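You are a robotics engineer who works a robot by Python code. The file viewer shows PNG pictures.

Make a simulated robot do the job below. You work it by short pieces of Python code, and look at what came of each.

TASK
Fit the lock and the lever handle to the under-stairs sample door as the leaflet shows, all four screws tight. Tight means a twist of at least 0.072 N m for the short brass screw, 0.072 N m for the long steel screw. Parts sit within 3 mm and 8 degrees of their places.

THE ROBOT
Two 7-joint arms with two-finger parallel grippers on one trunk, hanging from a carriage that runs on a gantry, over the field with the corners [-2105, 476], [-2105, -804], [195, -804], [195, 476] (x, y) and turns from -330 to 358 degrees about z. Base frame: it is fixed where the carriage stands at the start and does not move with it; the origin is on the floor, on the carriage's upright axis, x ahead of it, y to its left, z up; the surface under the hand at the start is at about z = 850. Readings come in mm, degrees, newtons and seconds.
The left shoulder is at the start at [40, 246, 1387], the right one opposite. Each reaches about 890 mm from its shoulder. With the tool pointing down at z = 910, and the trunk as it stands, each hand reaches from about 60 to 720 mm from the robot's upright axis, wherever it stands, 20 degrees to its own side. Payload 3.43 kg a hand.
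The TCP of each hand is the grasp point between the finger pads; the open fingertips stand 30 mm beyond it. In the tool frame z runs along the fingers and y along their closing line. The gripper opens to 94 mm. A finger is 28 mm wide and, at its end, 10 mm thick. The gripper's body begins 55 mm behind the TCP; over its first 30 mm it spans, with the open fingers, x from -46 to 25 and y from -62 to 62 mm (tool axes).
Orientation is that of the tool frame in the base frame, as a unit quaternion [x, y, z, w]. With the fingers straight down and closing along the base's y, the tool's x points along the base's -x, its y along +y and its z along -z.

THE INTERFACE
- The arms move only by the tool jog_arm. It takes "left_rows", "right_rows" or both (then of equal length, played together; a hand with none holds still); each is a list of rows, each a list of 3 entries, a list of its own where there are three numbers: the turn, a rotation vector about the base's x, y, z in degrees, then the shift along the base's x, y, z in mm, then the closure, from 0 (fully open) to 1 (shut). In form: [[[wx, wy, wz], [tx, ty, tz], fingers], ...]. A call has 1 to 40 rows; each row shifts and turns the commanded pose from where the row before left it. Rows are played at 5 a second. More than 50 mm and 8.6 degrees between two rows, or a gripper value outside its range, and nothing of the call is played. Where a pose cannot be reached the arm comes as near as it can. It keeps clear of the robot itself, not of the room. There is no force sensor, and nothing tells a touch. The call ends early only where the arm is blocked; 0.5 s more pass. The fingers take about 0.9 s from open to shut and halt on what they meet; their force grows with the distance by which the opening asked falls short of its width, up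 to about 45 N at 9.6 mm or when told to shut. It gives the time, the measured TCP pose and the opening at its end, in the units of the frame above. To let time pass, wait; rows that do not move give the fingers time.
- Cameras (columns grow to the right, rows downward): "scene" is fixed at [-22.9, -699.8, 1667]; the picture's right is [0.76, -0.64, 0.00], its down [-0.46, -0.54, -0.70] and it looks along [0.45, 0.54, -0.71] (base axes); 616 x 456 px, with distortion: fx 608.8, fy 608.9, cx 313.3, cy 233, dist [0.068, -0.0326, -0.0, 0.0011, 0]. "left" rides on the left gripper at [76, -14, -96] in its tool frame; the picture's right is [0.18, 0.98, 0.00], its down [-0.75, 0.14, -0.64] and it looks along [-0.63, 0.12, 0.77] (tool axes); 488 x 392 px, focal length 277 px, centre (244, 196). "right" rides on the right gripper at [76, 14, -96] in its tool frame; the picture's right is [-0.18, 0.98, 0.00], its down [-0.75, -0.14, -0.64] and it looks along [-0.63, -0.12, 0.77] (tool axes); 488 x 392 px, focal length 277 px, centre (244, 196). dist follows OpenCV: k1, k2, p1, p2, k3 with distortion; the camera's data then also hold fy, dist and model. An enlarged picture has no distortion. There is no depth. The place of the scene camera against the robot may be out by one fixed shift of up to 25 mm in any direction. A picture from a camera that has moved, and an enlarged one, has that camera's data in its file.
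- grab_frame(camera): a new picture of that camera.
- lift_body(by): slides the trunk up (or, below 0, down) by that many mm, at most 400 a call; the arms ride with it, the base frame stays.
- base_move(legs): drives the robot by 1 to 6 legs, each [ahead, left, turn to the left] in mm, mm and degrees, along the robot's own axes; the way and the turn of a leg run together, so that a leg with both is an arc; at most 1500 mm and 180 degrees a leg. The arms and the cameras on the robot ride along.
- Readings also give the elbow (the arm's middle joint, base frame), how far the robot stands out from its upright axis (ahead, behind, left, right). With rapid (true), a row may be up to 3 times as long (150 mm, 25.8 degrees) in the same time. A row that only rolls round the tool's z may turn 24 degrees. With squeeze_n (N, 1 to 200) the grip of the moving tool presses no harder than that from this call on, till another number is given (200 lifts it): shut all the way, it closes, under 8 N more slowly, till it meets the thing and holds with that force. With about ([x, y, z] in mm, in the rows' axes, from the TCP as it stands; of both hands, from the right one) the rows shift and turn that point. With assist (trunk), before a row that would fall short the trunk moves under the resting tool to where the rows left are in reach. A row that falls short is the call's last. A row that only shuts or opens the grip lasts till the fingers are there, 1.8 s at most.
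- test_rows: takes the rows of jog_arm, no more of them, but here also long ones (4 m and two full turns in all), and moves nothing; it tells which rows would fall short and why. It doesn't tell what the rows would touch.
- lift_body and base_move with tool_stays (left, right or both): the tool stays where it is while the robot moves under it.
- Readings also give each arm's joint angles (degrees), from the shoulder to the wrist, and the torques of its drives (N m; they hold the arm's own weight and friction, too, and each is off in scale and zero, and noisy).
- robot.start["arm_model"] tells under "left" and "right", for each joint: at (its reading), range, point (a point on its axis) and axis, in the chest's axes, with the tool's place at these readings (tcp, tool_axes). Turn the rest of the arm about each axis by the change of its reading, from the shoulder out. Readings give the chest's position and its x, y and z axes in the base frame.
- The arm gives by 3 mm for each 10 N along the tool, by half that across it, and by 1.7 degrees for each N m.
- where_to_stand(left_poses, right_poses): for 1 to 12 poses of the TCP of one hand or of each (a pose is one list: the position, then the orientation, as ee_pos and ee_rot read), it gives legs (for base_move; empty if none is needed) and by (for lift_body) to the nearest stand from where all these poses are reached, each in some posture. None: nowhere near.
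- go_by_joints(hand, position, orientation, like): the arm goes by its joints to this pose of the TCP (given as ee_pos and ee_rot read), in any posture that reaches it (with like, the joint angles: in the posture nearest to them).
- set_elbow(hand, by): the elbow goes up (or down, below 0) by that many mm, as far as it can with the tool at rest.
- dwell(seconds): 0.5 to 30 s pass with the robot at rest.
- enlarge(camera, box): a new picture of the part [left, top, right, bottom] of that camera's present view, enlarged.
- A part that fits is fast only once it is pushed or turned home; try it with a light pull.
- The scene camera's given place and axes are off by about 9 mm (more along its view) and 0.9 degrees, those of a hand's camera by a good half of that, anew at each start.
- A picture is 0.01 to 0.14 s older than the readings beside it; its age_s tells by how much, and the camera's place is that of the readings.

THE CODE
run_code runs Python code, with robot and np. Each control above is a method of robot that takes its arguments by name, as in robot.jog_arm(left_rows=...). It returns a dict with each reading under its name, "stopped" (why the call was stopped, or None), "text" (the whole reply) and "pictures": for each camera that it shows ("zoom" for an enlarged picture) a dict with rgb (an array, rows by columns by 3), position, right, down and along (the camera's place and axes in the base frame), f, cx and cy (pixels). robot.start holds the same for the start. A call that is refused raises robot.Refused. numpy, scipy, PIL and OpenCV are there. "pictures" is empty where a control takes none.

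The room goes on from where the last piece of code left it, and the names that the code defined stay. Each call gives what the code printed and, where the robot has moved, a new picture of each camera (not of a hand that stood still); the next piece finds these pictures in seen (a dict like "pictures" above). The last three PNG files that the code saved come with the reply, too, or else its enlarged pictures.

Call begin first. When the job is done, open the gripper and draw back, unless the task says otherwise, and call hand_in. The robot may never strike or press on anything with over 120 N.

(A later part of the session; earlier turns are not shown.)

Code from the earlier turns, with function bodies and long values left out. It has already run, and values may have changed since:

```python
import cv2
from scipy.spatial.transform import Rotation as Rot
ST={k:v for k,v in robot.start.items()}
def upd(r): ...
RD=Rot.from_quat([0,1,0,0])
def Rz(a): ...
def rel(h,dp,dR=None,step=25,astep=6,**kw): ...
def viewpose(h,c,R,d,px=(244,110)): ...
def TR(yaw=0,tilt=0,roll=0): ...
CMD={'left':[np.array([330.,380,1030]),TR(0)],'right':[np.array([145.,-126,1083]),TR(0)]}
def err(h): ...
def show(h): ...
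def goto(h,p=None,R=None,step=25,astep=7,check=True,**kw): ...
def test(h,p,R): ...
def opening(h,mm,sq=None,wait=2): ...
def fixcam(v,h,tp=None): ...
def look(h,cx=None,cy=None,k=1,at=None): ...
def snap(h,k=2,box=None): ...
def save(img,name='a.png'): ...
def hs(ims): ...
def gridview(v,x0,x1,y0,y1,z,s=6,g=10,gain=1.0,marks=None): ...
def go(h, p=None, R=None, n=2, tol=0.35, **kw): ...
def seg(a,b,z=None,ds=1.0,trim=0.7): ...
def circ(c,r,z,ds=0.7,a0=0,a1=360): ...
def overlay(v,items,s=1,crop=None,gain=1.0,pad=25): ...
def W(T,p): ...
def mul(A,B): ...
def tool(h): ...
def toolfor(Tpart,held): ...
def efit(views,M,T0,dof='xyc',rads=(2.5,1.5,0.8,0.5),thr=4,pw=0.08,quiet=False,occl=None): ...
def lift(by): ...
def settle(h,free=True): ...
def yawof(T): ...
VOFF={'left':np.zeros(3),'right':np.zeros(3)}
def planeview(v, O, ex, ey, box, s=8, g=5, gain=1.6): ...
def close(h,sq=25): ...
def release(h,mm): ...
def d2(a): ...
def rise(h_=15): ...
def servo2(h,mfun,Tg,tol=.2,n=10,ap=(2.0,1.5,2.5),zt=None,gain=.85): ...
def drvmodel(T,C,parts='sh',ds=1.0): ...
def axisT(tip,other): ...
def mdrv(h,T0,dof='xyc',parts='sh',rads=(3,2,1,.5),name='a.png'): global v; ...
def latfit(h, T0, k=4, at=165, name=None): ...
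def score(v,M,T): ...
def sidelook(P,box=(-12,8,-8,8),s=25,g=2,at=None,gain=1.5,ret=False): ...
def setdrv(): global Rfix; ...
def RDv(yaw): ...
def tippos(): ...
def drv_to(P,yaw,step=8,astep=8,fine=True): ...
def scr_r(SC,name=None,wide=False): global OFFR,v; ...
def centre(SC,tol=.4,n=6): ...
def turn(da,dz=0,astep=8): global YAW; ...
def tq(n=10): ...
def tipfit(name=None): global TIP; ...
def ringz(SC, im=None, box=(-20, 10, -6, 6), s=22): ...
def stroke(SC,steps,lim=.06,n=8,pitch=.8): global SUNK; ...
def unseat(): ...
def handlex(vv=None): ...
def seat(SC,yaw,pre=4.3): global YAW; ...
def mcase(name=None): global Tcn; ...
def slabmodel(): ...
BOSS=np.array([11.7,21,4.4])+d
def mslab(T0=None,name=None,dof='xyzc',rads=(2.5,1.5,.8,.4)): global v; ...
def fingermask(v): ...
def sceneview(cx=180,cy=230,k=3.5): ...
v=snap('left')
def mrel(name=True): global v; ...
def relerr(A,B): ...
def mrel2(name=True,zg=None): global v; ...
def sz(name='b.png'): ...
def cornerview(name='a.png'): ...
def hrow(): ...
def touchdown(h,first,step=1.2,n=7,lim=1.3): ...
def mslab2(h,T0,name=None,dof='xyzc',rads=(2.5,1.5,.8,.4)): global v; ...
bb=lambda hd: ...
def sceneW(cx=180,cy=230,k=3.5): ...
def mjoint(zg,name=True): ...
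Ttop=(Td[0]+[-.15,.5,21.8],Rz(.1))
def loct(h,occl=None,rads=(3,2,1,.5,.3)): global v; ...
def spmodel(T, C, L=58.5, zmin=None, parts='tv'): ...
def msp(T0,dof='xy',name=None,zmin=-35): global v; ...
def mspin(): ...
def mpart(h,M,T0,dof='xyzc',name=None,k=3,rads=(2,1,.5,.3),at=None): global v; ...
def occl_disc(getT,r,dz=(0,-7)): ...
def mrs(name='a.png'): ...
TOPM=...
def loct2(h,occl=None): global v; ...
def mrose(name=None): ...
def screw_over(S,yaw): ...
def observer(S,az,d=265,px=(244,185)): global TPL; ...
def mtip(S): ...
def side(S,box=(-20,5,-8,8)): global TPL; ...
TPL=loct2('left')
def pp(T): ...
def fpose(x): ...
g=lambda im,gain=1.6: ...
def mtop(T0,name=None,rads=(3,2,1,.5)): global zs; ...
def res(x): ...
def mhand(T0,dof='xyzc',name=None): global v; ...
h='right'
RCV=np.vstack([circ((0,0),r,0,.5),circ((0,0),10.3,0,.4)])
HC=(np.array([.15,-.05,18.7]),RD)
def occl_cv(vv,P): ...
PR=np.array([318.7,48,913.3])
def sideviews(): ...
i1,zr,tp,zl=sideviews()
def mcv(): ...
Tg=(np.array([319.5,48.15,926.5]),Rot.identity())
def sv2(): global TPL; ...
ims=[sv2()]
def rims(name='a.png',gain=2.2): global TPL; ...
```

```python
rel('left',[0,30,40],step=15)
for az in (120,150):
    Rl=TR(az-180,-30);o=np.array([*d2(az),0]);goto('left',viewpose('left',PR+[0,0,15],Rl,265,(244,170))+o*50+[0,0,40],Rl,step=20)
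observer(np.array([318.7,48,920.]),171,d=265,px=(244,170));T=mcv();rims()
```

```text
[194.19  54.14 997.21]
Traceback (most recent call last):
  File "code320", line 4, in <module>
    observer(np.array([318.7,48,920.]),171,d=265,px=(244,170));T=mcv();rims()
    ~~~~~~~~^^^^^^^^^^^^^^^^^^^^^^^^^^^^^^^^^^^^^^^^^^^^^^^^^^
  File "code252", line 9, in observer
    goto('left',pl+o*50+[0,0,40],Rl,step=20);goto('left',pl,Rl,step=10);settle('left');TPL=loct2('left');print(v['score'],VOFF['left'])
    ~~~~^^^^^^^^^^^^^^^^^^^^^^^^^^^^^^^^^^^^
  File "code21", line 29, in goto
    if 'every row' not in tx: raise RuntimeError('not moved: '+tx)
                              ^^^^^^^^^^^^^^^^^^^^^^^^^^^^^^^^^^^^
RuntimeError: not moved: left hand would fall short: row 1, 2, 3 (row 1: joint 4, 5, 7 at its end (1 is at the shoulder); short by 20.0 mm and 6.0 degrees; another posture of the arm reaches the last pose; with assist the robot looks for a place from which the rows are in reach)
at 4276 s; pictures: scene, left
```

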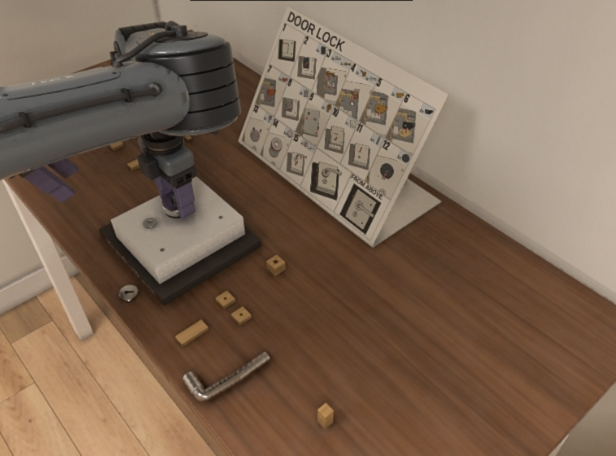

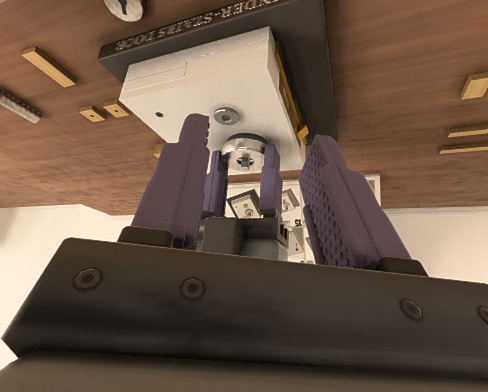

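```python
settle('left');show('left');T=mcv();rims(gain=1.8);print(v['score'])
```

```text
left cmd [ 162.63  124.26 1036.67] err [ 0.37 -1.06  0.03  0.05  0.05 -0.09] open 50.1 q [  80   29 -107  144  -79  -52  171]
cover [319.65  48.07 935.49] 6.9 [-0.76 -0.11  0.6 ]
[-0.39 -0.92  0.  ]
4.5962777
at 4276 s; pictures: scene, a.png
```

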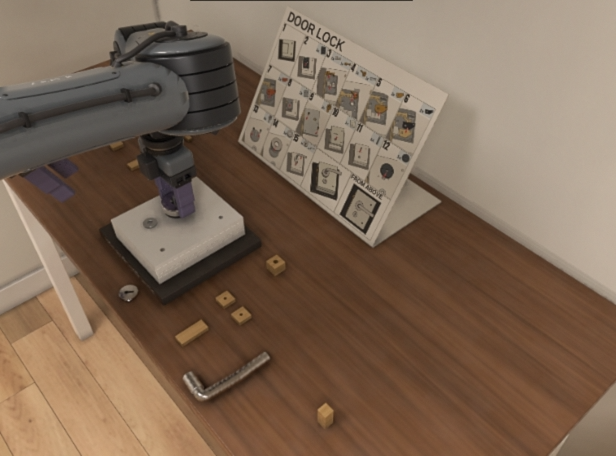

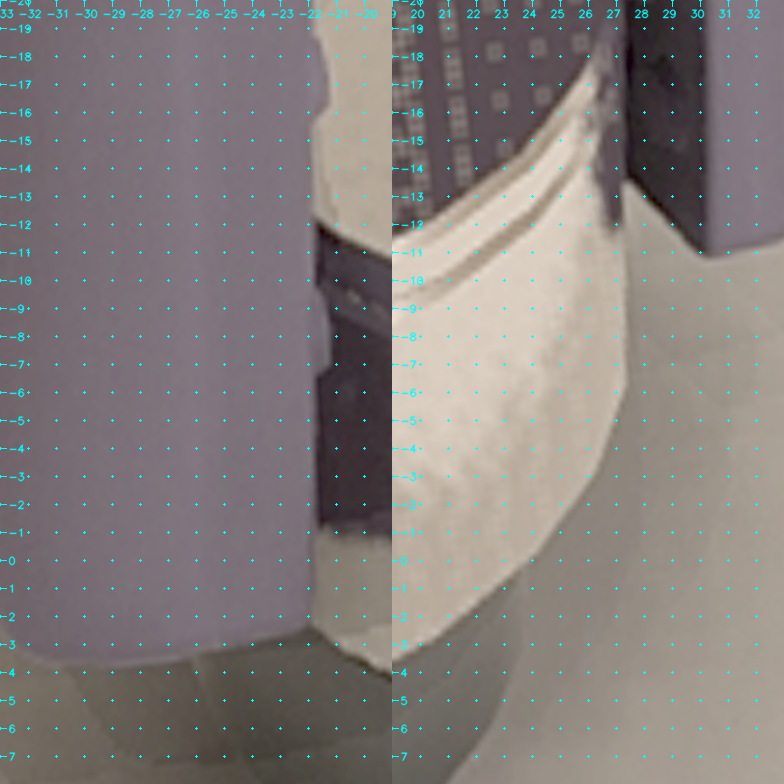

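```python
Tg=(np.array([319.65,49.0,926.5]),Rot.identity())
T=servo2(h,mcv,Tg,tol=.18,n=8,ap=(1.0,.8,1.0));rims(gain=1.8)
for d in (1,1,1,1.5):
    lift(-d);T=mcv()
```

```text
cover [319.66  48.07 935.48] 7.0 [-0.76 -0.11  0.6 ]
cover [319.43  48.8  935.08] 6.9 [-0.85  0.5   1.  ]
cover [320.07  49.55 935.76] 6.9 [0.97 0.73 1.3 ]
cover [319.38  48.79 935.56] 6.9 [0.33 0.69 0.7 ]
cover [319.56  48.5  935.5 ] 6.9 [0.4  0.32 0.7 ]
cover [319.13  48.74 935.05] 6.9 [-0.27  0.69  0.9 ]
cover [320.56  50.34 935.95] 6.8 [0.58 1.57 0.3 ]
cover [319.91  48.44 935.9 ] 6.9 [1.86 0.51 0.7 ]
not converged
[-0.39 -0.92  0.  ]
cover [319.76  48.44 934.62] 6.9 [0.06 0.71 0.8 ]
cover [319.93  48.54 934.26] 6.8 [0.26 0.71 1.5 ]
cover [319.93  48.59 934.26] 6.9 [0.26 0.71 2.5 ]
cover [319.93  48.76 934.06] 6.7 [0.36 0.71 3.9 ]
at 4289 s; pictures: scene, left, a.png
```

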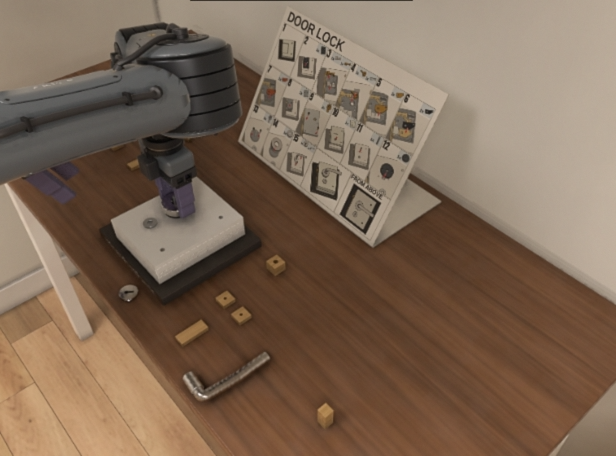

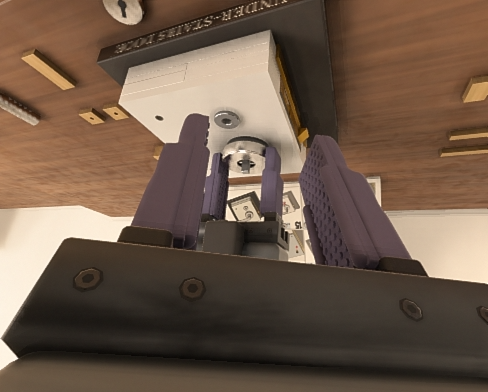

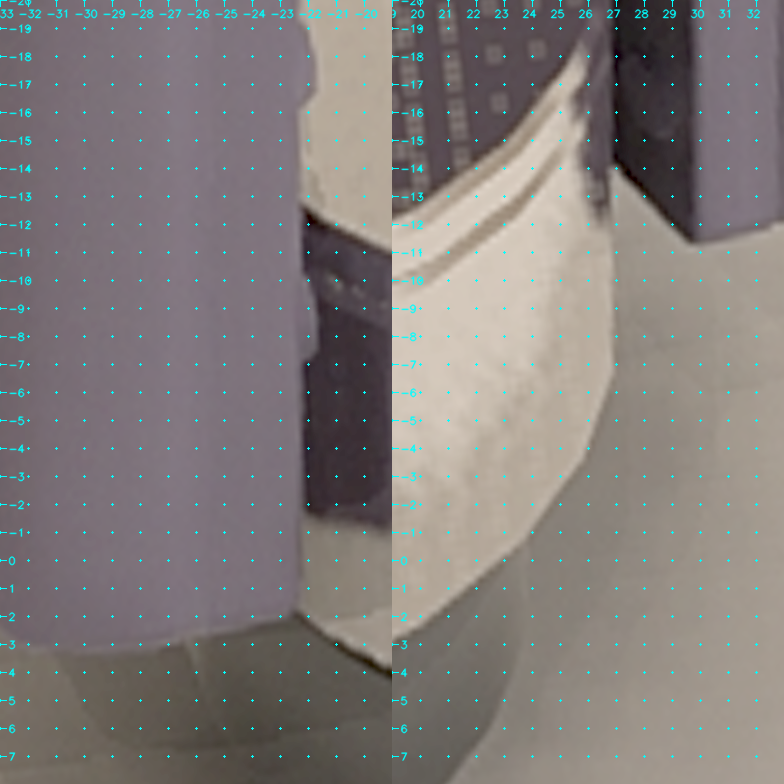

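```python
lift(1.2);T=mcv()
for i in range(6):
    d=np.array([319.7,49.3])-T[0][:2];d=d/max(np.linalg.norm(d),1e-3)*.45
    rel(h,[d[0],d[1],0],free=False);settle(h,False);T=mcv()
    if T[0][2]<933.6: break
rims(gain=1.8)
```

```text
cover [320.3   49.01 934.39] 6.8 [0.26 0.71 2.7 ]
cover [320.07  48.77 934.15] 6.7 [0.76 0.51 2.7 ]
cover [320.17  48.77 934.24] 6.7 [1.02 0.24 2.8 ]
cover [320.36  48.94 934.43] 6.7 [1.32 0.01 2.8 ]
cover [319.28  49.01 932.17] 6.5 [ 1.01  0.29 -0.1 ]
[-0.39 -0.92  0.  ]
at 4292 s; pictures: scene, a.png
```

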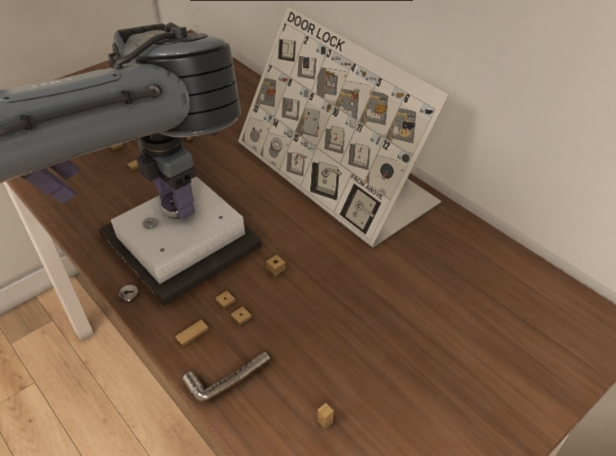

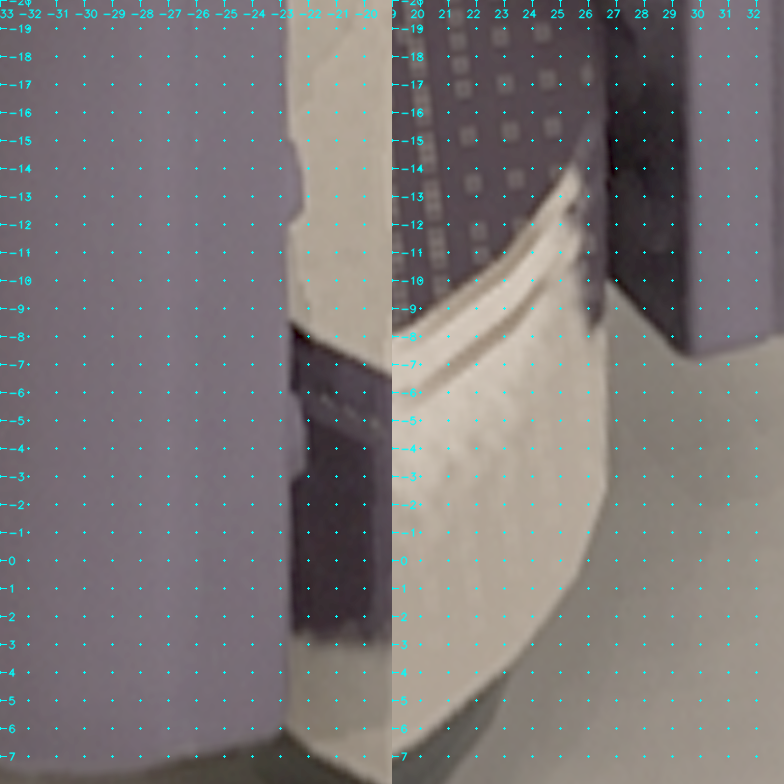

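```python
for d in (2,2,2,2,2,2):
    lift(-d);T=mcv()
    if err(h)[2]>6.5: break
Tm,hd=mpart(h,RCV,mul(tool(h),HC),dof='xyzab',name='b.png')
TPL=loct2('left');save(sidelook(PR,(-20,20,-30,30),s=14,g=2),'a.png')
```

```text
cover [319.26  49.27 930.16] 6.4 [ 1.71 -0.11  0.1 ]
cover [319.31  49.23 928.55] 6.4 [0.51 0.89 1.6 ]
cover [319.25  49.16 927.05] 6.4 [1.21 0.69 2.  ]
cover [319.16  49.14 927.03] 6.3 [1.21 0.69 4.  ]
cover [319.13  49.01 926.92] 6.3 [1.21 0.69 5.9 ]
cover [319.15  49.02 927.  ] 6.4 [1.21 0.69 7.9 ]
in tool [-0.84 -0.14 19.76] rot [ 0.05 -0.09  0.  ] open 52.7 sc 6.7
at 4296 s; pictures: scene, right, left, b.png, a.png
```

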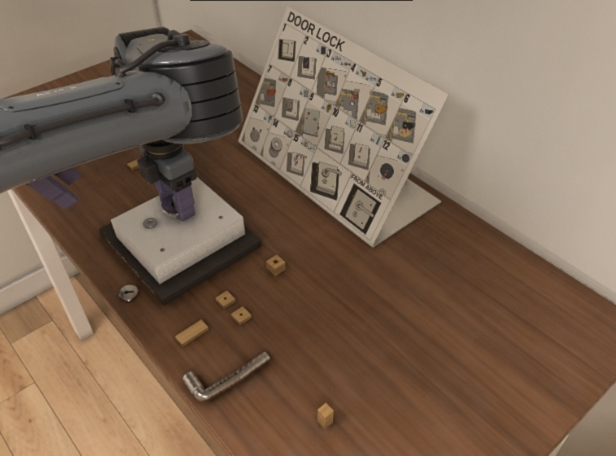

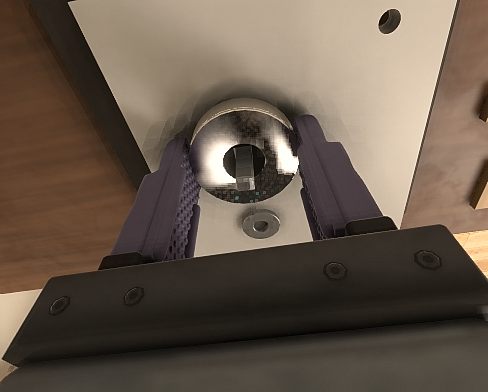

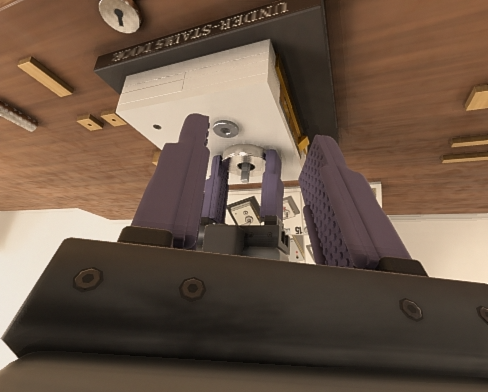

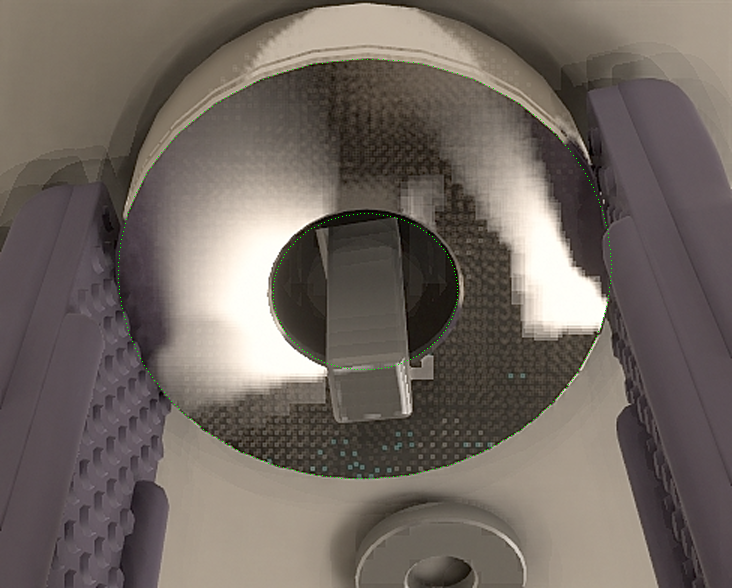

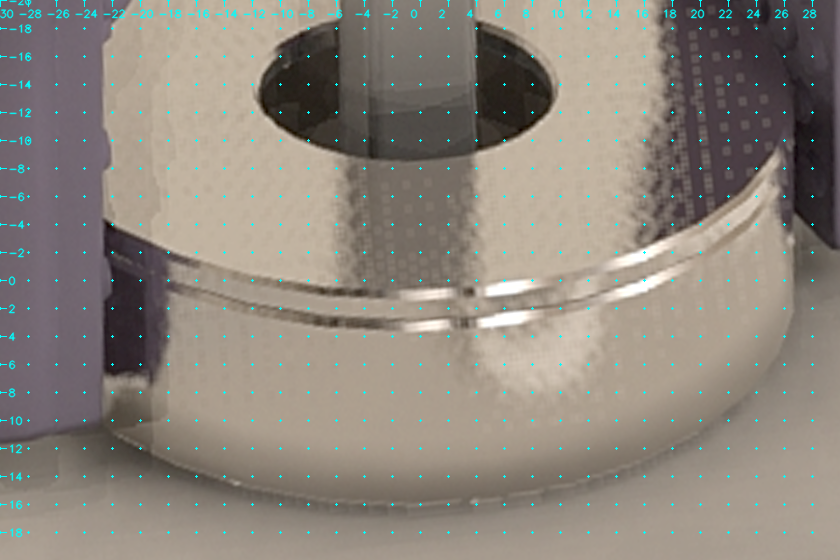

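```python
ims=[]
for d in (5,2,1.2,1.2):
    lift(d);T=mcv()
    if d<1.5: TPL=loct2('left');ims.append(sidelook(PR,(0,20,-20,20),s=16,g=2))
save(hs(ims),'a.png')
```

```text
cover [319.18  48.99 927.05] 6.4 [1.21 0.59 2.9 ]
cover [319.45  49.34 927.57] 6.5 [1.21 0.59 0.9 ]
cover [319.2   49.26 928.1 ] 6.5 [ 0.81  0.79 -0.7 ]
cover [319.22  49.21 928.77] 6.4 [ 0.01  0.19 -0.2 ]
at 4298 s; pictures: scene, left, a.png
```

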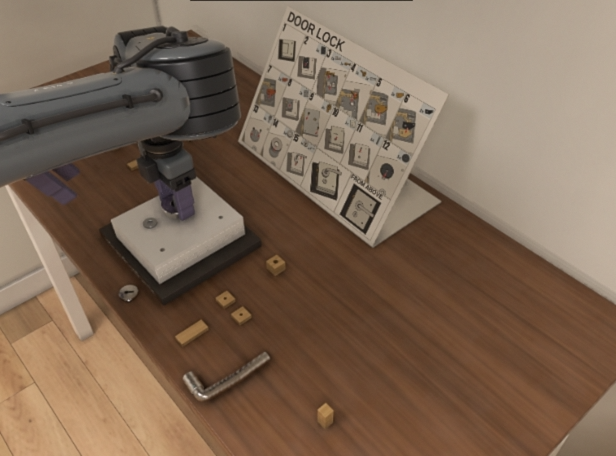

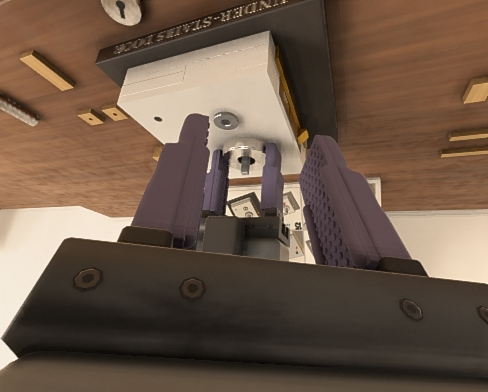

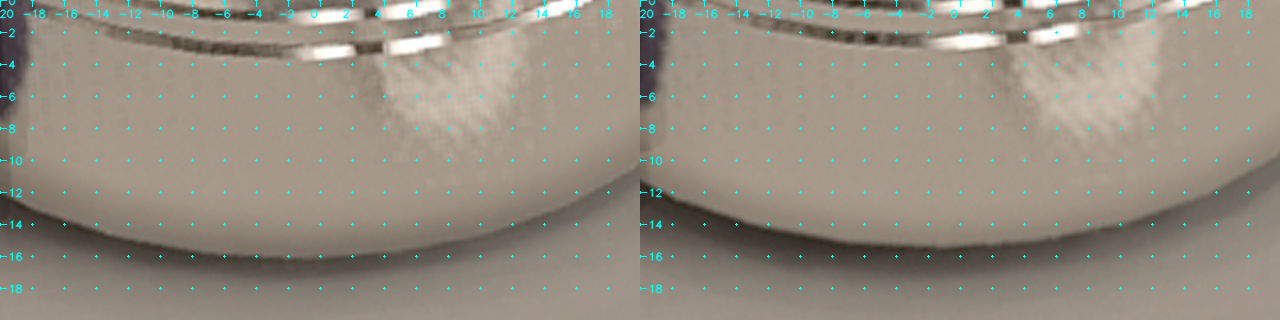

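```python
lift(-3);T=mcv();lift(-4);T=mcv();lift(4.5);T=mcv();close(h,4);release(h,64);rise(15);lift(20);rel(h,[0,0,40],step=15)
goto(h,[330,-250,1080],TR(170))
opening('left',92,wait=3);Rl=TR(-25,-22);c=np.array([575,90,900.]);p=viewpose('left',c,Rl,330,(244,120));print(p,test('left',p,Rl))
```

```text
cover [319.24  49.18 926.99] 6.4 [ 1.21 -0.01  1.  ]
cover [316.88  49.39 925.03] 4.5 [ 1.31 -0.11  4.9 ]
cover [319.24  49.21 927.21] 6.4 [ 1.21 -0.01  0.7 ]
closed right 52.9
[ 450.75  136.09 1066.44] every row is in reach
at 4311 s; pictures: scene, right, left, 10252_zoom.png, 10253_zoom.png, 10254_zoom.png
```

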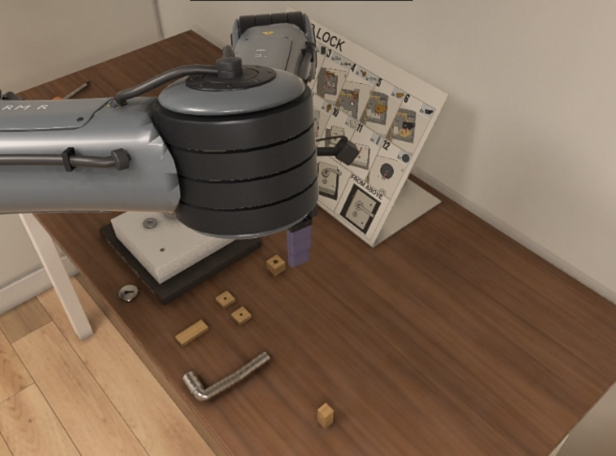

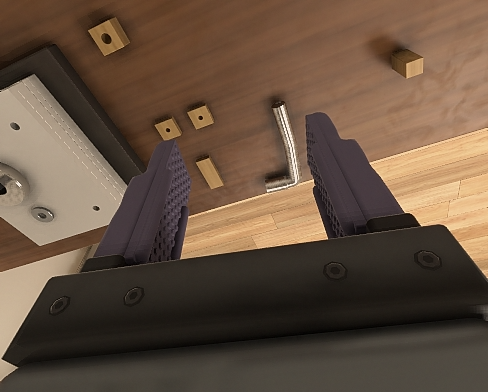

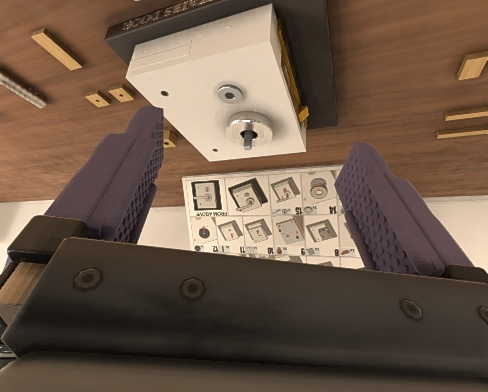

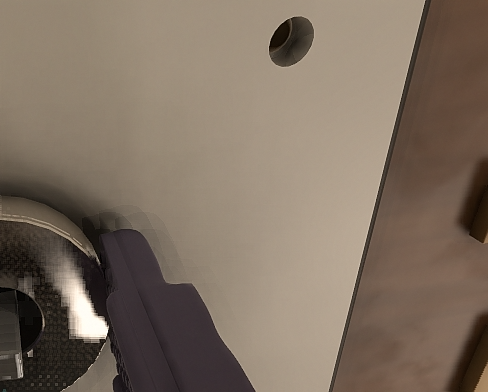

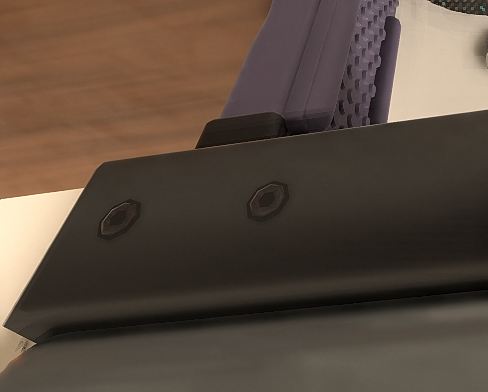

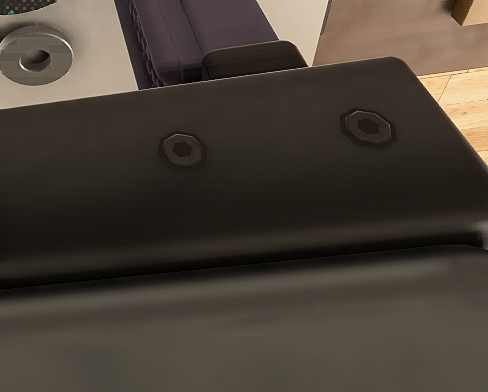

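```python
Rl=TR(-25,-30);goto('left',[390,130,1060],Rl,step=15);settle('left')
ims=[]
for y in (165,85,0,-85,-165):
    z=look('left',k=3.6,at=[565,y*.98,893]);ims.append(cv2.resize(g(z['rgb'],1.2)[::-1,::-1],None,fx=1.5,fy=1.5))
save(hs(ims[:2]),'a.png');save(hs(ims[2:4]),'b.png');save(ims[4],'c.png')
```

```text
at 4315 s; pictures: scene, left, a.png, b.png, c.png
```

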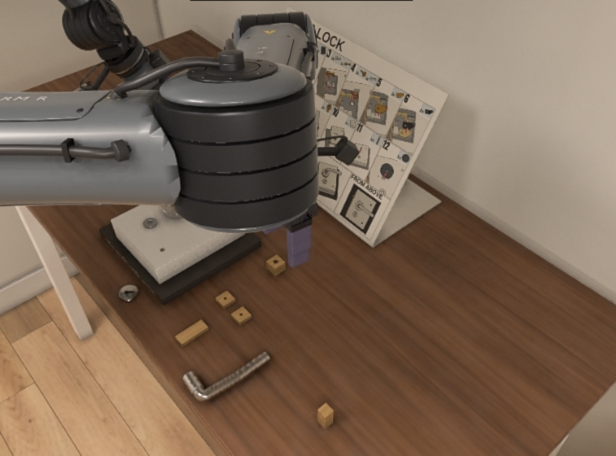

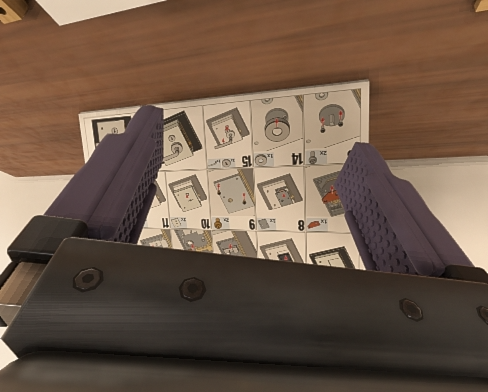

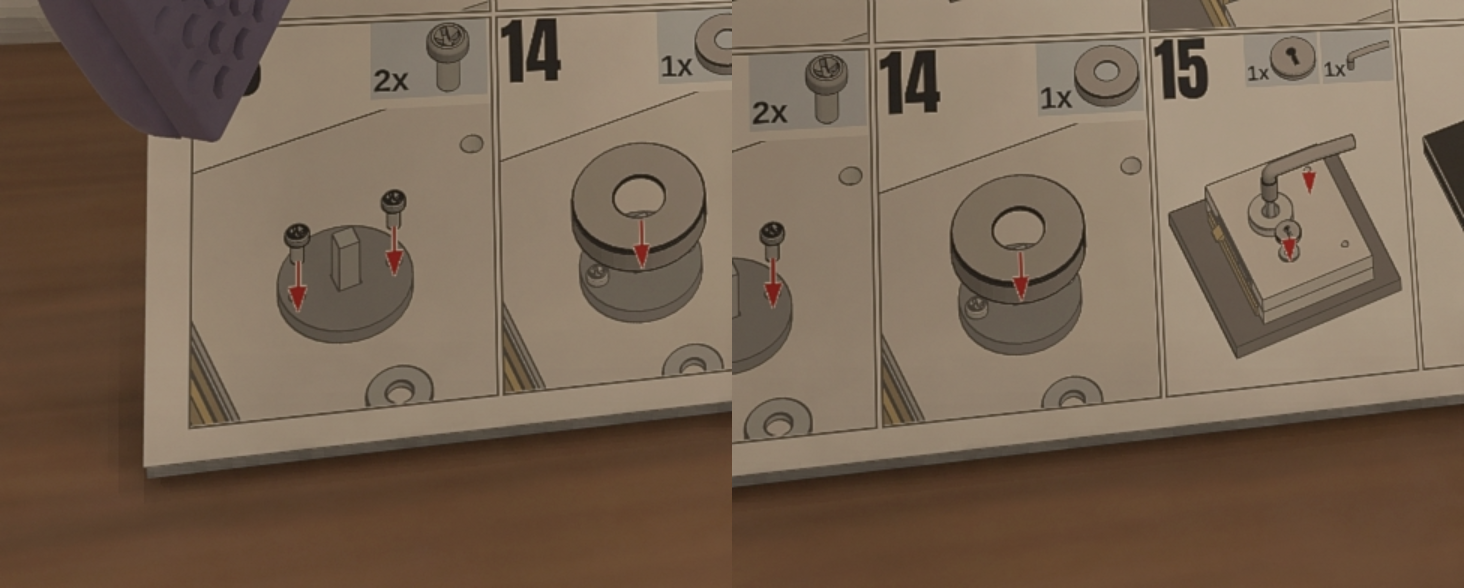

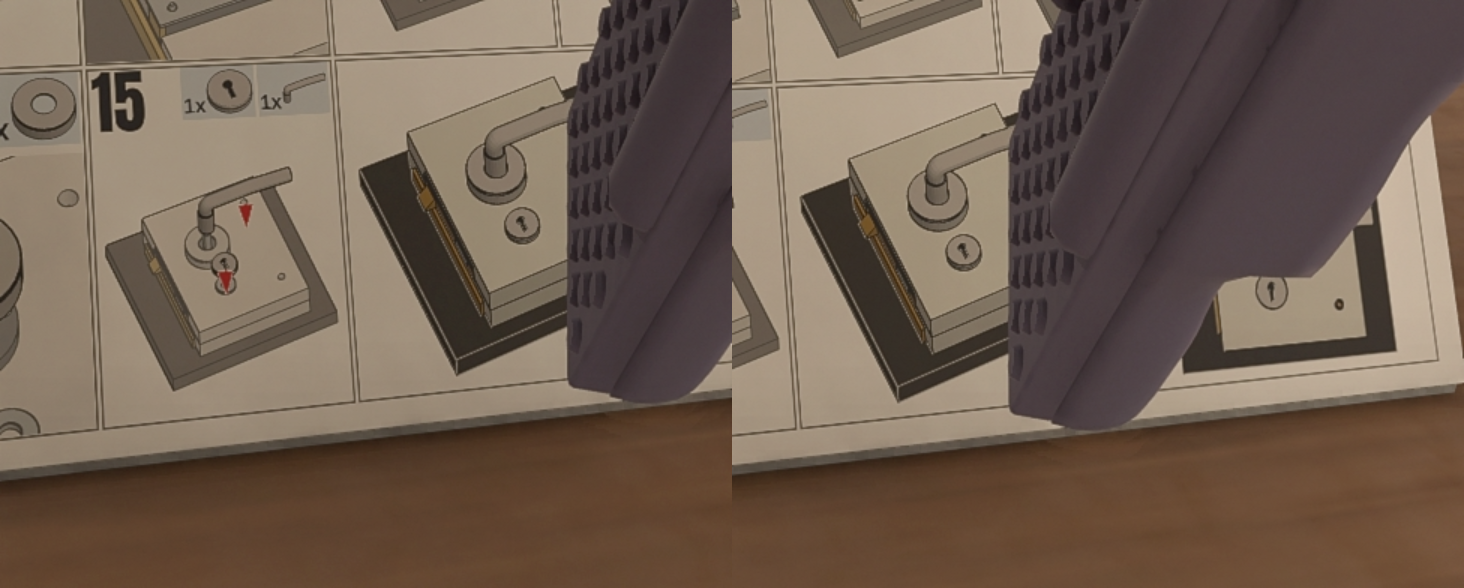

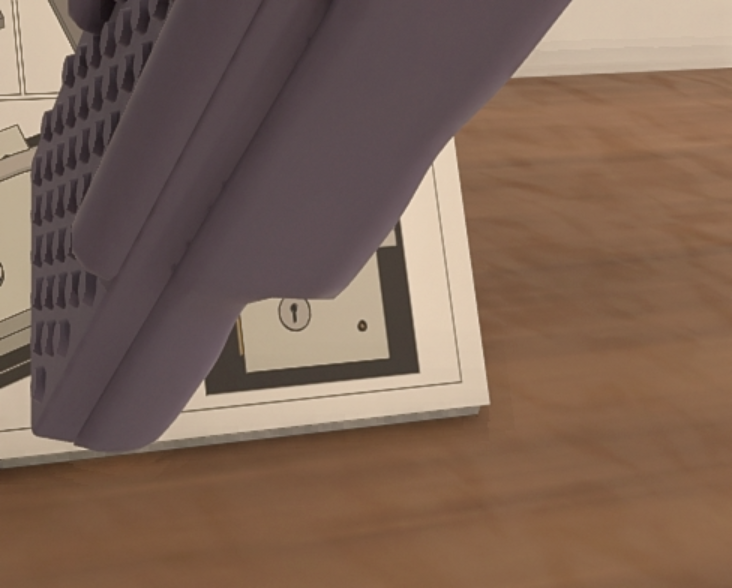

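```python
goto('left',[330,250,1090],TR(-60,-15),step=20);goto('left',[300,380,1100],TR(-90),step=20)
cE=np.array([163,-15,857.]);VE=[];opening(h,70,wait=2)
for yaw,tl,d,px in ((180,15,225,(244,95)),(95,15,225,(244,95)),(80,-22,235,(244,170))):
    R=TR(yaw,tl);p=viewpose(h,cE,R,d,px);print(p)
    try: goto(h,[p[0],p[1],max(p[2]+30,1000)],R);goto(h,p,R,step=10)
    except RuntimeError as e: print(e);continue
    settle(h);VE.append(look(h,k=3.5,at=cE))
z=VE[-1];d=z['position']-cE;print(d);d[2]=0;d/=np.linalg.norm(d)
save(hs([gridview(x,135,195,-45,15,858,8,10,1.5) for x in VE[:2]]+[planeview(z,np.array([*cE[:2],850.5]),[0,0,-1],np.cross([0,0,1],d),(-24,16,-26,26),s=12,g=4,gain=1.3)]),'a.png')
```

```text
[131.33 -16.33 967.01]
[158.91  16.44 967.01]
[136.46 -97.61 926.36]
[ -55.06 -185.57  130.73]
at 4334 s; pictures: scene, right, left, a.png
```

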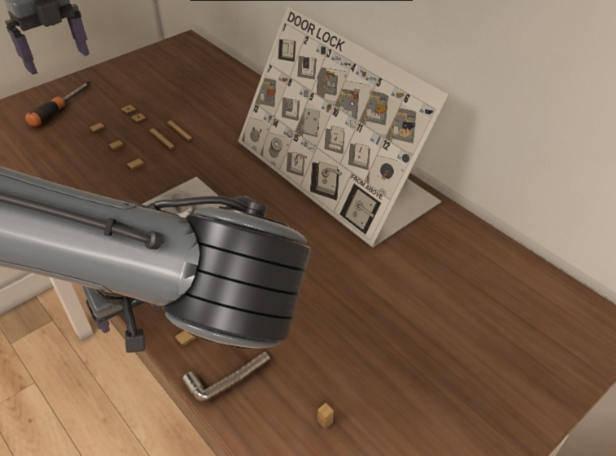

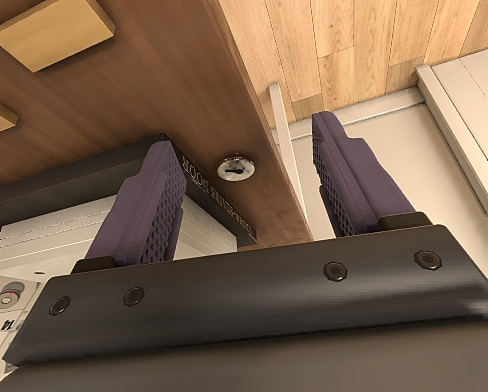

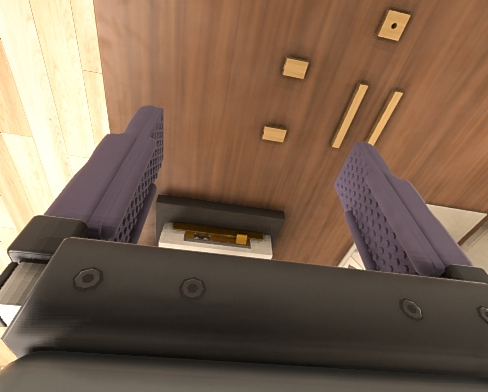

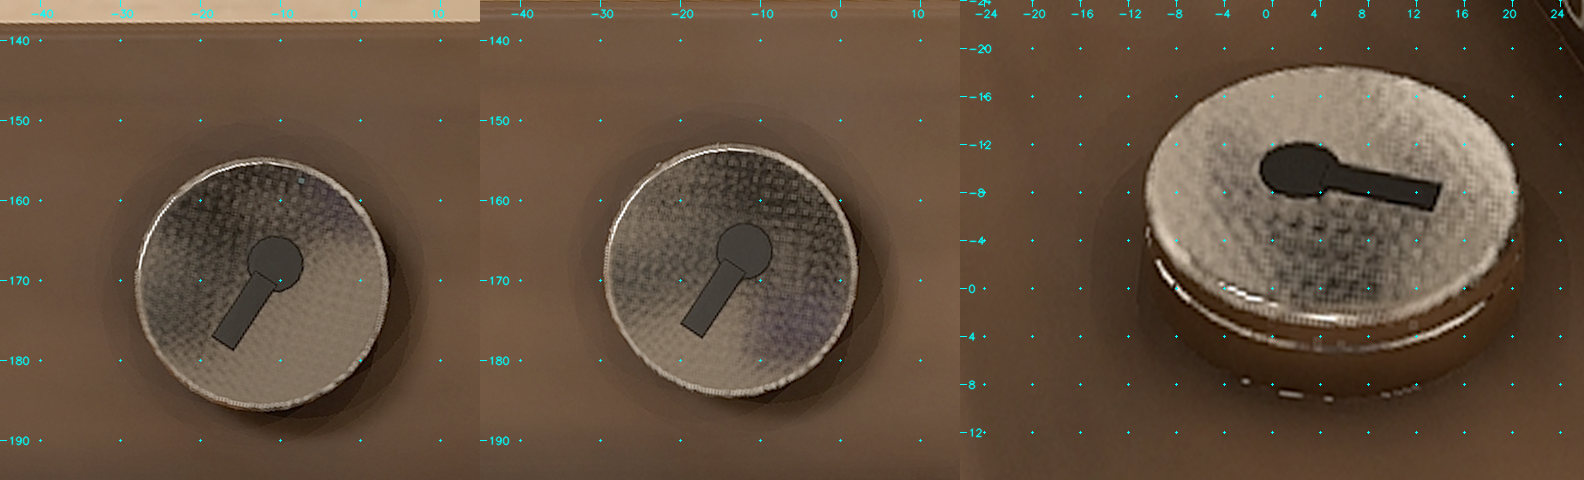

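```python
def escm(r): return np.vstack([circ((0,0),r,0,.4),circ((3.05,0),3.5,0,.2,-140,140),seg((-8.7,1.55),(-.5,1.55),0,.15),seg((-8.7,-1.55),(-.5,-1.55),0,.15),seg((-8.7,-1.55),(-8.7,1.55),0,.15)])
best=[]
for r in (15.2,15.5,15.8):
    M=escm(r)
    for x,c in zip(VE,([170.4,-12.2,857.5],[168.7,-13.7,857.5],[168.9,-13.5,857.5])):
        T=efit(x,M,(np.array(c),Rz(147)),'xyzc',rads=(1.5,.8,.4),quiet=True,pw=.02);print(r,T[0],'%.1f %.1f'%(yawof(T),score(x,M,T)))
ESC=escm(15.5);Te=efit(VE[0],ESC,(np.array([170.4,-12.2,857.5]),Rz(147)),'xyzc',rads=(1.5,.8,.4),pw=.02)
save(hs([overlay(x,[(ESC,efit(x,ESC,Te,'xyzc',rads=(3,1.5,.8,.4),quiet=True,pw=.02))],1.6,gain=1.3,crop=0,pad=60) for x in VE]),'a.png')
rel(h,[0,0,70],step=15);opening(h,42,wait=3);Rs=TR(180);goto(h,[165,-15,1000],Rs);go(h,[170,-12.5,857.3+30.3+25],Rs,step=10);settle(h)
Te,hd=mpart(h,ESC,Te,rads=(3,2,1,.5,.3));vv=snap(h);save(vv['rgb'][:540],'b.png');save(gridview(vv,140,220,-55,30,871,6,10,2.2),'c.png')
```

```text
15.2 [170.91 -12.74 865.81] 146.9 7.2
15.2 [168.19 -14.27 865.82] 146.0 7.0
15.2 [168.1  -16.17 859.4 ] 145.5 7.6
15.5 [170.71 -12.47 861.73] 147.2 7.1
15.5 [168.5  -13.93 861.71] 145.8 6.8
15.5 [169.1  -12.95 857.14] 145.9 7.4
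15.8 [170.46 -12.16 857.32] 147.7 6.9
15.8 [168.8  -13.58 857.55] 145.7 6.8
15.8 [170.08  -9.79 854.92] 146.4 7.2
  fit [170.71 -12.47 861.73] rot [  0.     0.   147.24] n 432 / 432 in0.2: 0.86
in tool [ 0.02  0.98 56.07] rot [  0.01   0.04 -35.  ] open 41.6 sc 7.5
at 4348 s; pictures: scene, right, a.png, b.png, c.png
```

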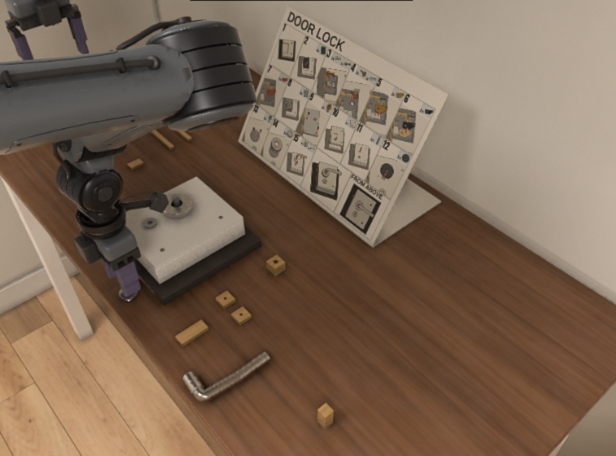

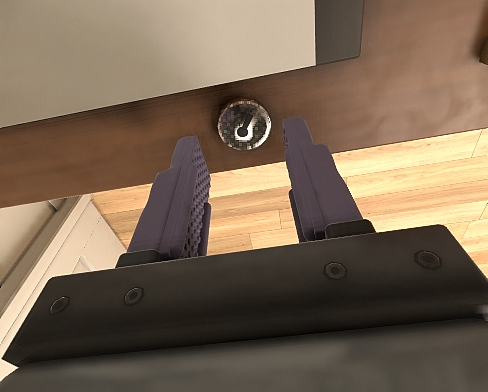

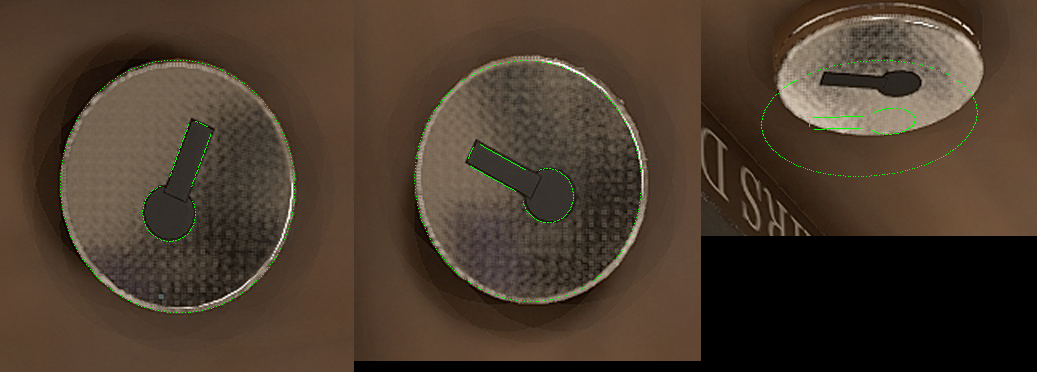

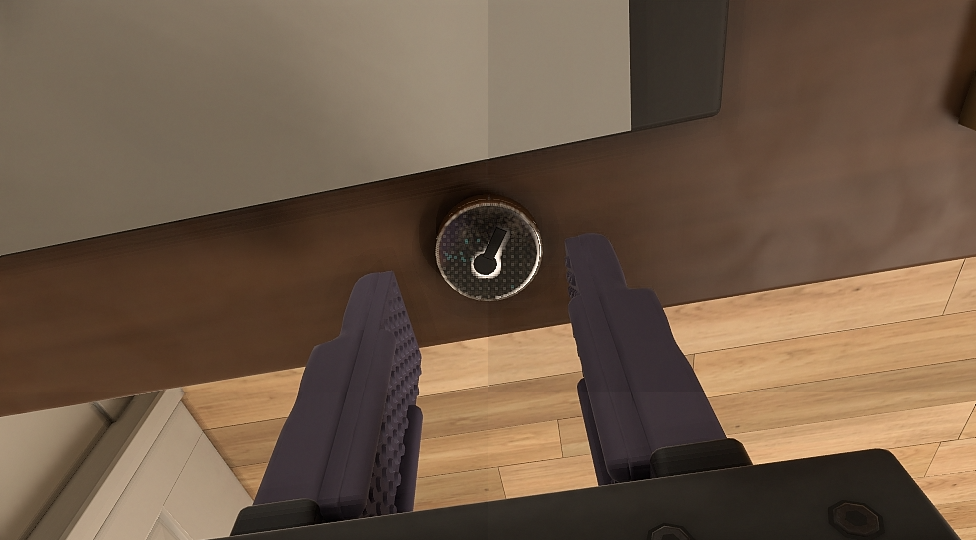

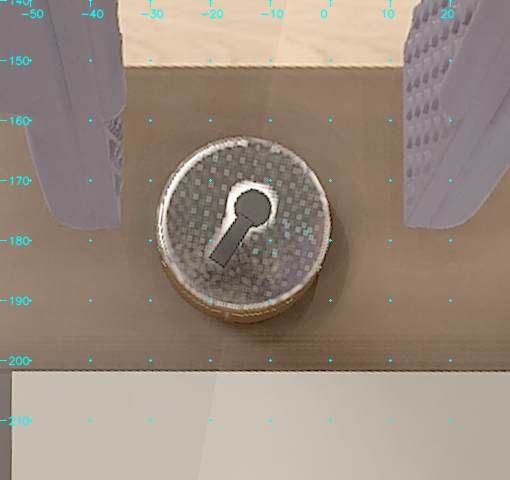

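```python
ESC=escm(15.7);Te=(np.array([170,-13.4,857.]),Rz(145.5))
Te,hd=mpart(h,ESC,Te,dof='xyc',k=4)
go(h,[Te[0][0],Te[0][1],857+30.3+6],Rs,step=6);settle(h);Te,hd=mpart(h,ESC,Te,dof='xyc',k=4)
for i in range(5):
    if abs(hd[0][1])<.45 and abs(hd[0][0])<.8: break
    rel(h,CMD[h][1].apply([hd[0][0]*.7,(hd[0][1])*.7,0]));settle(h);Te,hd=mpart(h,ESC,Te,dof='xyc',k=4)
touchdown(h,9.5,step=1.0,n=8);print(err(h),CMD[h][0]);Te2,hd=mpart(h,ESC,Te,dof='xyzc',k=4,name='a.png')
```

```text
in tool [ 0.6   1.04 55.45] rot [  0.01   0.04 -33.04] open 41.6 sc 7.8
in tool [-0.04 -0.23 36.17] rot [  0.     0.   -32.65] open 41.6 sc 7.5
-0.3 -0.2 -0.1 0.6 1.6 touch 878.6742881542325
[ 0.93  0.08  1.63  0.    0.   -0.24] [170.37 -13.48 878.67]
in tool [-1.24  0.1  24.52] rot [  0.     0.   -34.47] open 41.6 sc 6.8
at 4355 s; pictures: scene, right, left, a.png
```

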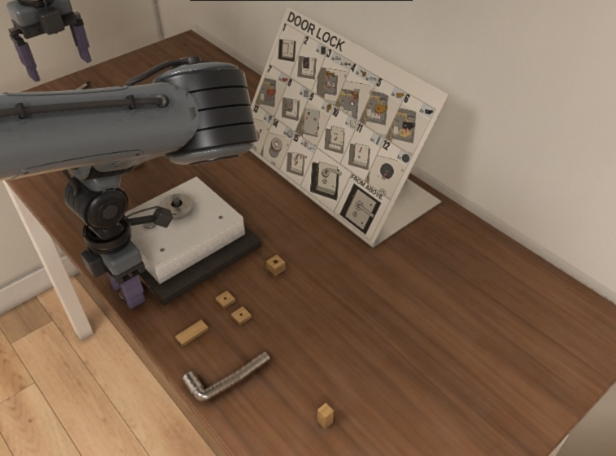

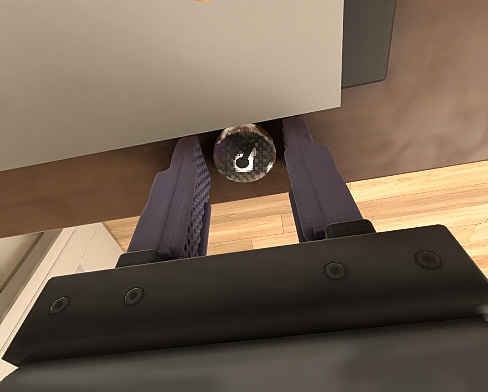

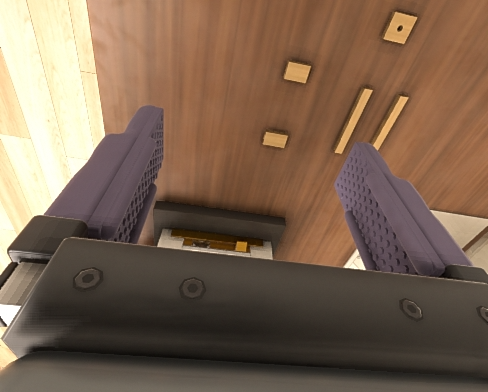

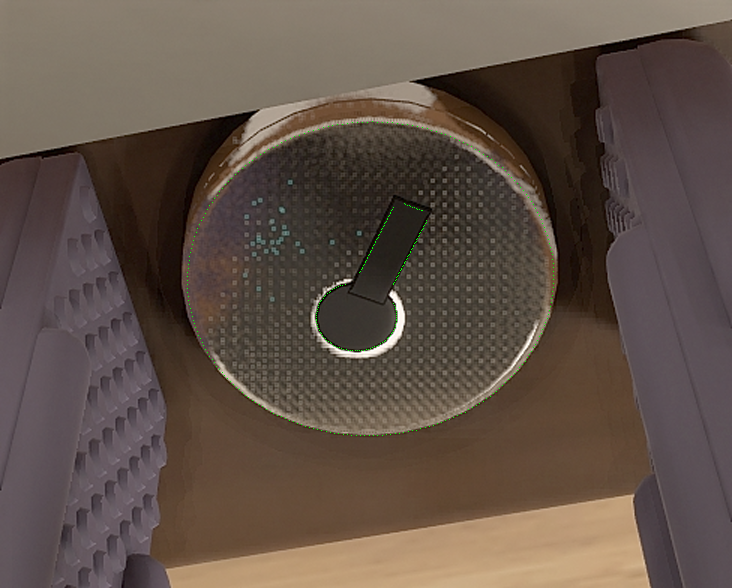

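```python
lift(2.2);print(err(h));close(h,12);close(h,45);Te2,hd=mpart(h,ESC,(Te2[0],Te2[1]),dof='xyzc',k=4)
lift(3);lift(4);T,HE=mpart(h,ESC,mul(tool(h),hd),dof='xyzabc',k=4,name='a.png');print(ST['chest position'])
```

```text
[ 0.73 -0.12 -0.07  0.    0.   -0.24]
closed right 31.5
closed right 30.6
in tool [ 0.01  0.1  23.58] rot [  0.     0.   -34.77] open 30.6 sc 6.5
in tool [ 0.96  0.16 22.16] rot [ -0.54   0.72 -32.55] open 30.6 sc 7.2
[-132.2, 40.4, 1394.0]
at 4360 s; pictures: scene, right, left, a.png
```

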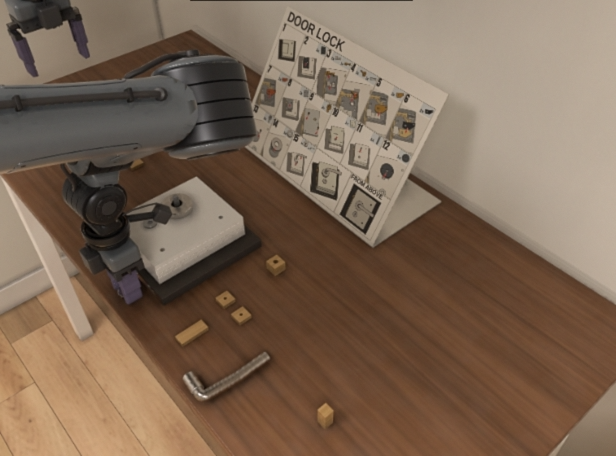

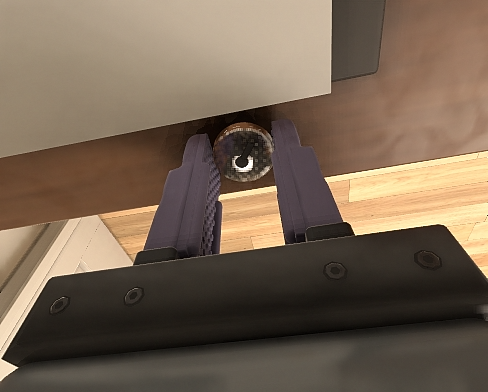

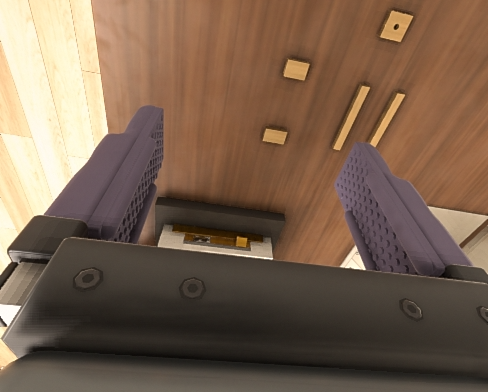

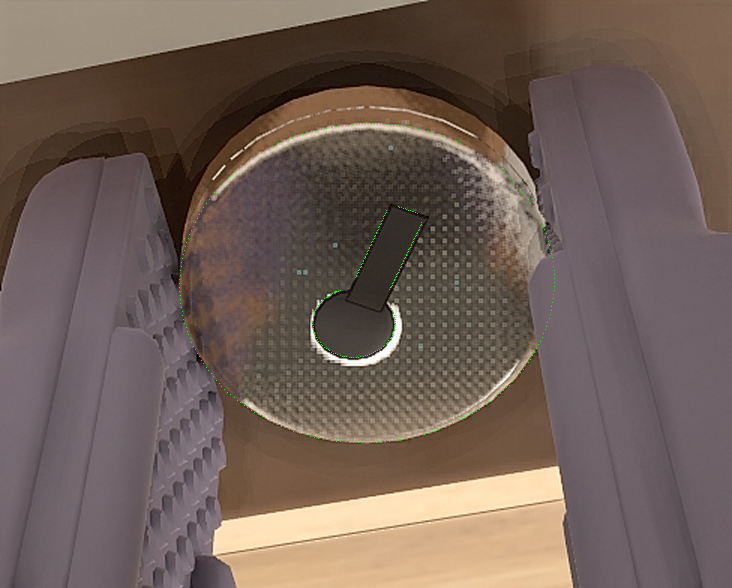

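```python
Tm,hd=mpart(h,ESC,mul(tool(h),(np.array([0,.1,23.8]),hd[1])),dof='xyc',k=4);HE=(hd[0],RD*Rz(-33.5))
print((tool(h)[1]*HE[1]).as_euler('xyz',degrees=True))
lift(20);lift(25);lift(958-CMD[h][0][2]);print(err(h));goto(h,[240,20,958],Rs,step=9);Tm,hd=mpart(h,ESC,mul(tool(h),HE),dof='xyc',k=4)
PB=W(Ttop,[*BOSS[:2],0]);Tg=(PB+[0,0,6.2],Rz(0));Pg,Rg=toolfor(Tg,HE);print(Pg,Rg.as_euler('xyz',degrees=True))
goto(h,[242,45,958],Rg,step=9,astep=5);settle(h);Tm,hd=mpart(h,ESC,mul(tool(h),HE),dof='xyc',k=4)
def occl_e(vv,P): return occl_disc(lambda:mul(tool('right'),HE),17.5,dz=(0,-6))(vv,P)|occl_disc(lambda:(np.array([319.3,48.8,927.]),Rot.identity()),29,dz=(0,-13))(vv,P)
tp=loct2(h,occl=occl_e);print(v['score'],VOFF[h]);save(overlay(v,[(TOPM,Ttop),(ESC,mul(tp,HE))])[:540],'a.png')
```

```text
in tool [-0.04  0.02 23.8 ] rot [  0.     0.   -32.69] open 30.6 sc 6.4
[  0.     0.   146.33]
[-0.55  0.63 -0.6   0.    0.   -0.06]
in tool [-0.24 -0.07 23.8 ] rot [  0.     0.   -32.52] open 30.6 sc 6.1
[261.67  48.16 943.3 ] [ 180.     0.  -146.5]
in tool [-0.24  0.03 23.8 ] rot [  0.   -0.  -34.6] open 30.6 sc 6.2
5.3069496 [ 0.16 -0.28 -0.26]
at 4372 s; pictures: scene, right, left, a.png
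```

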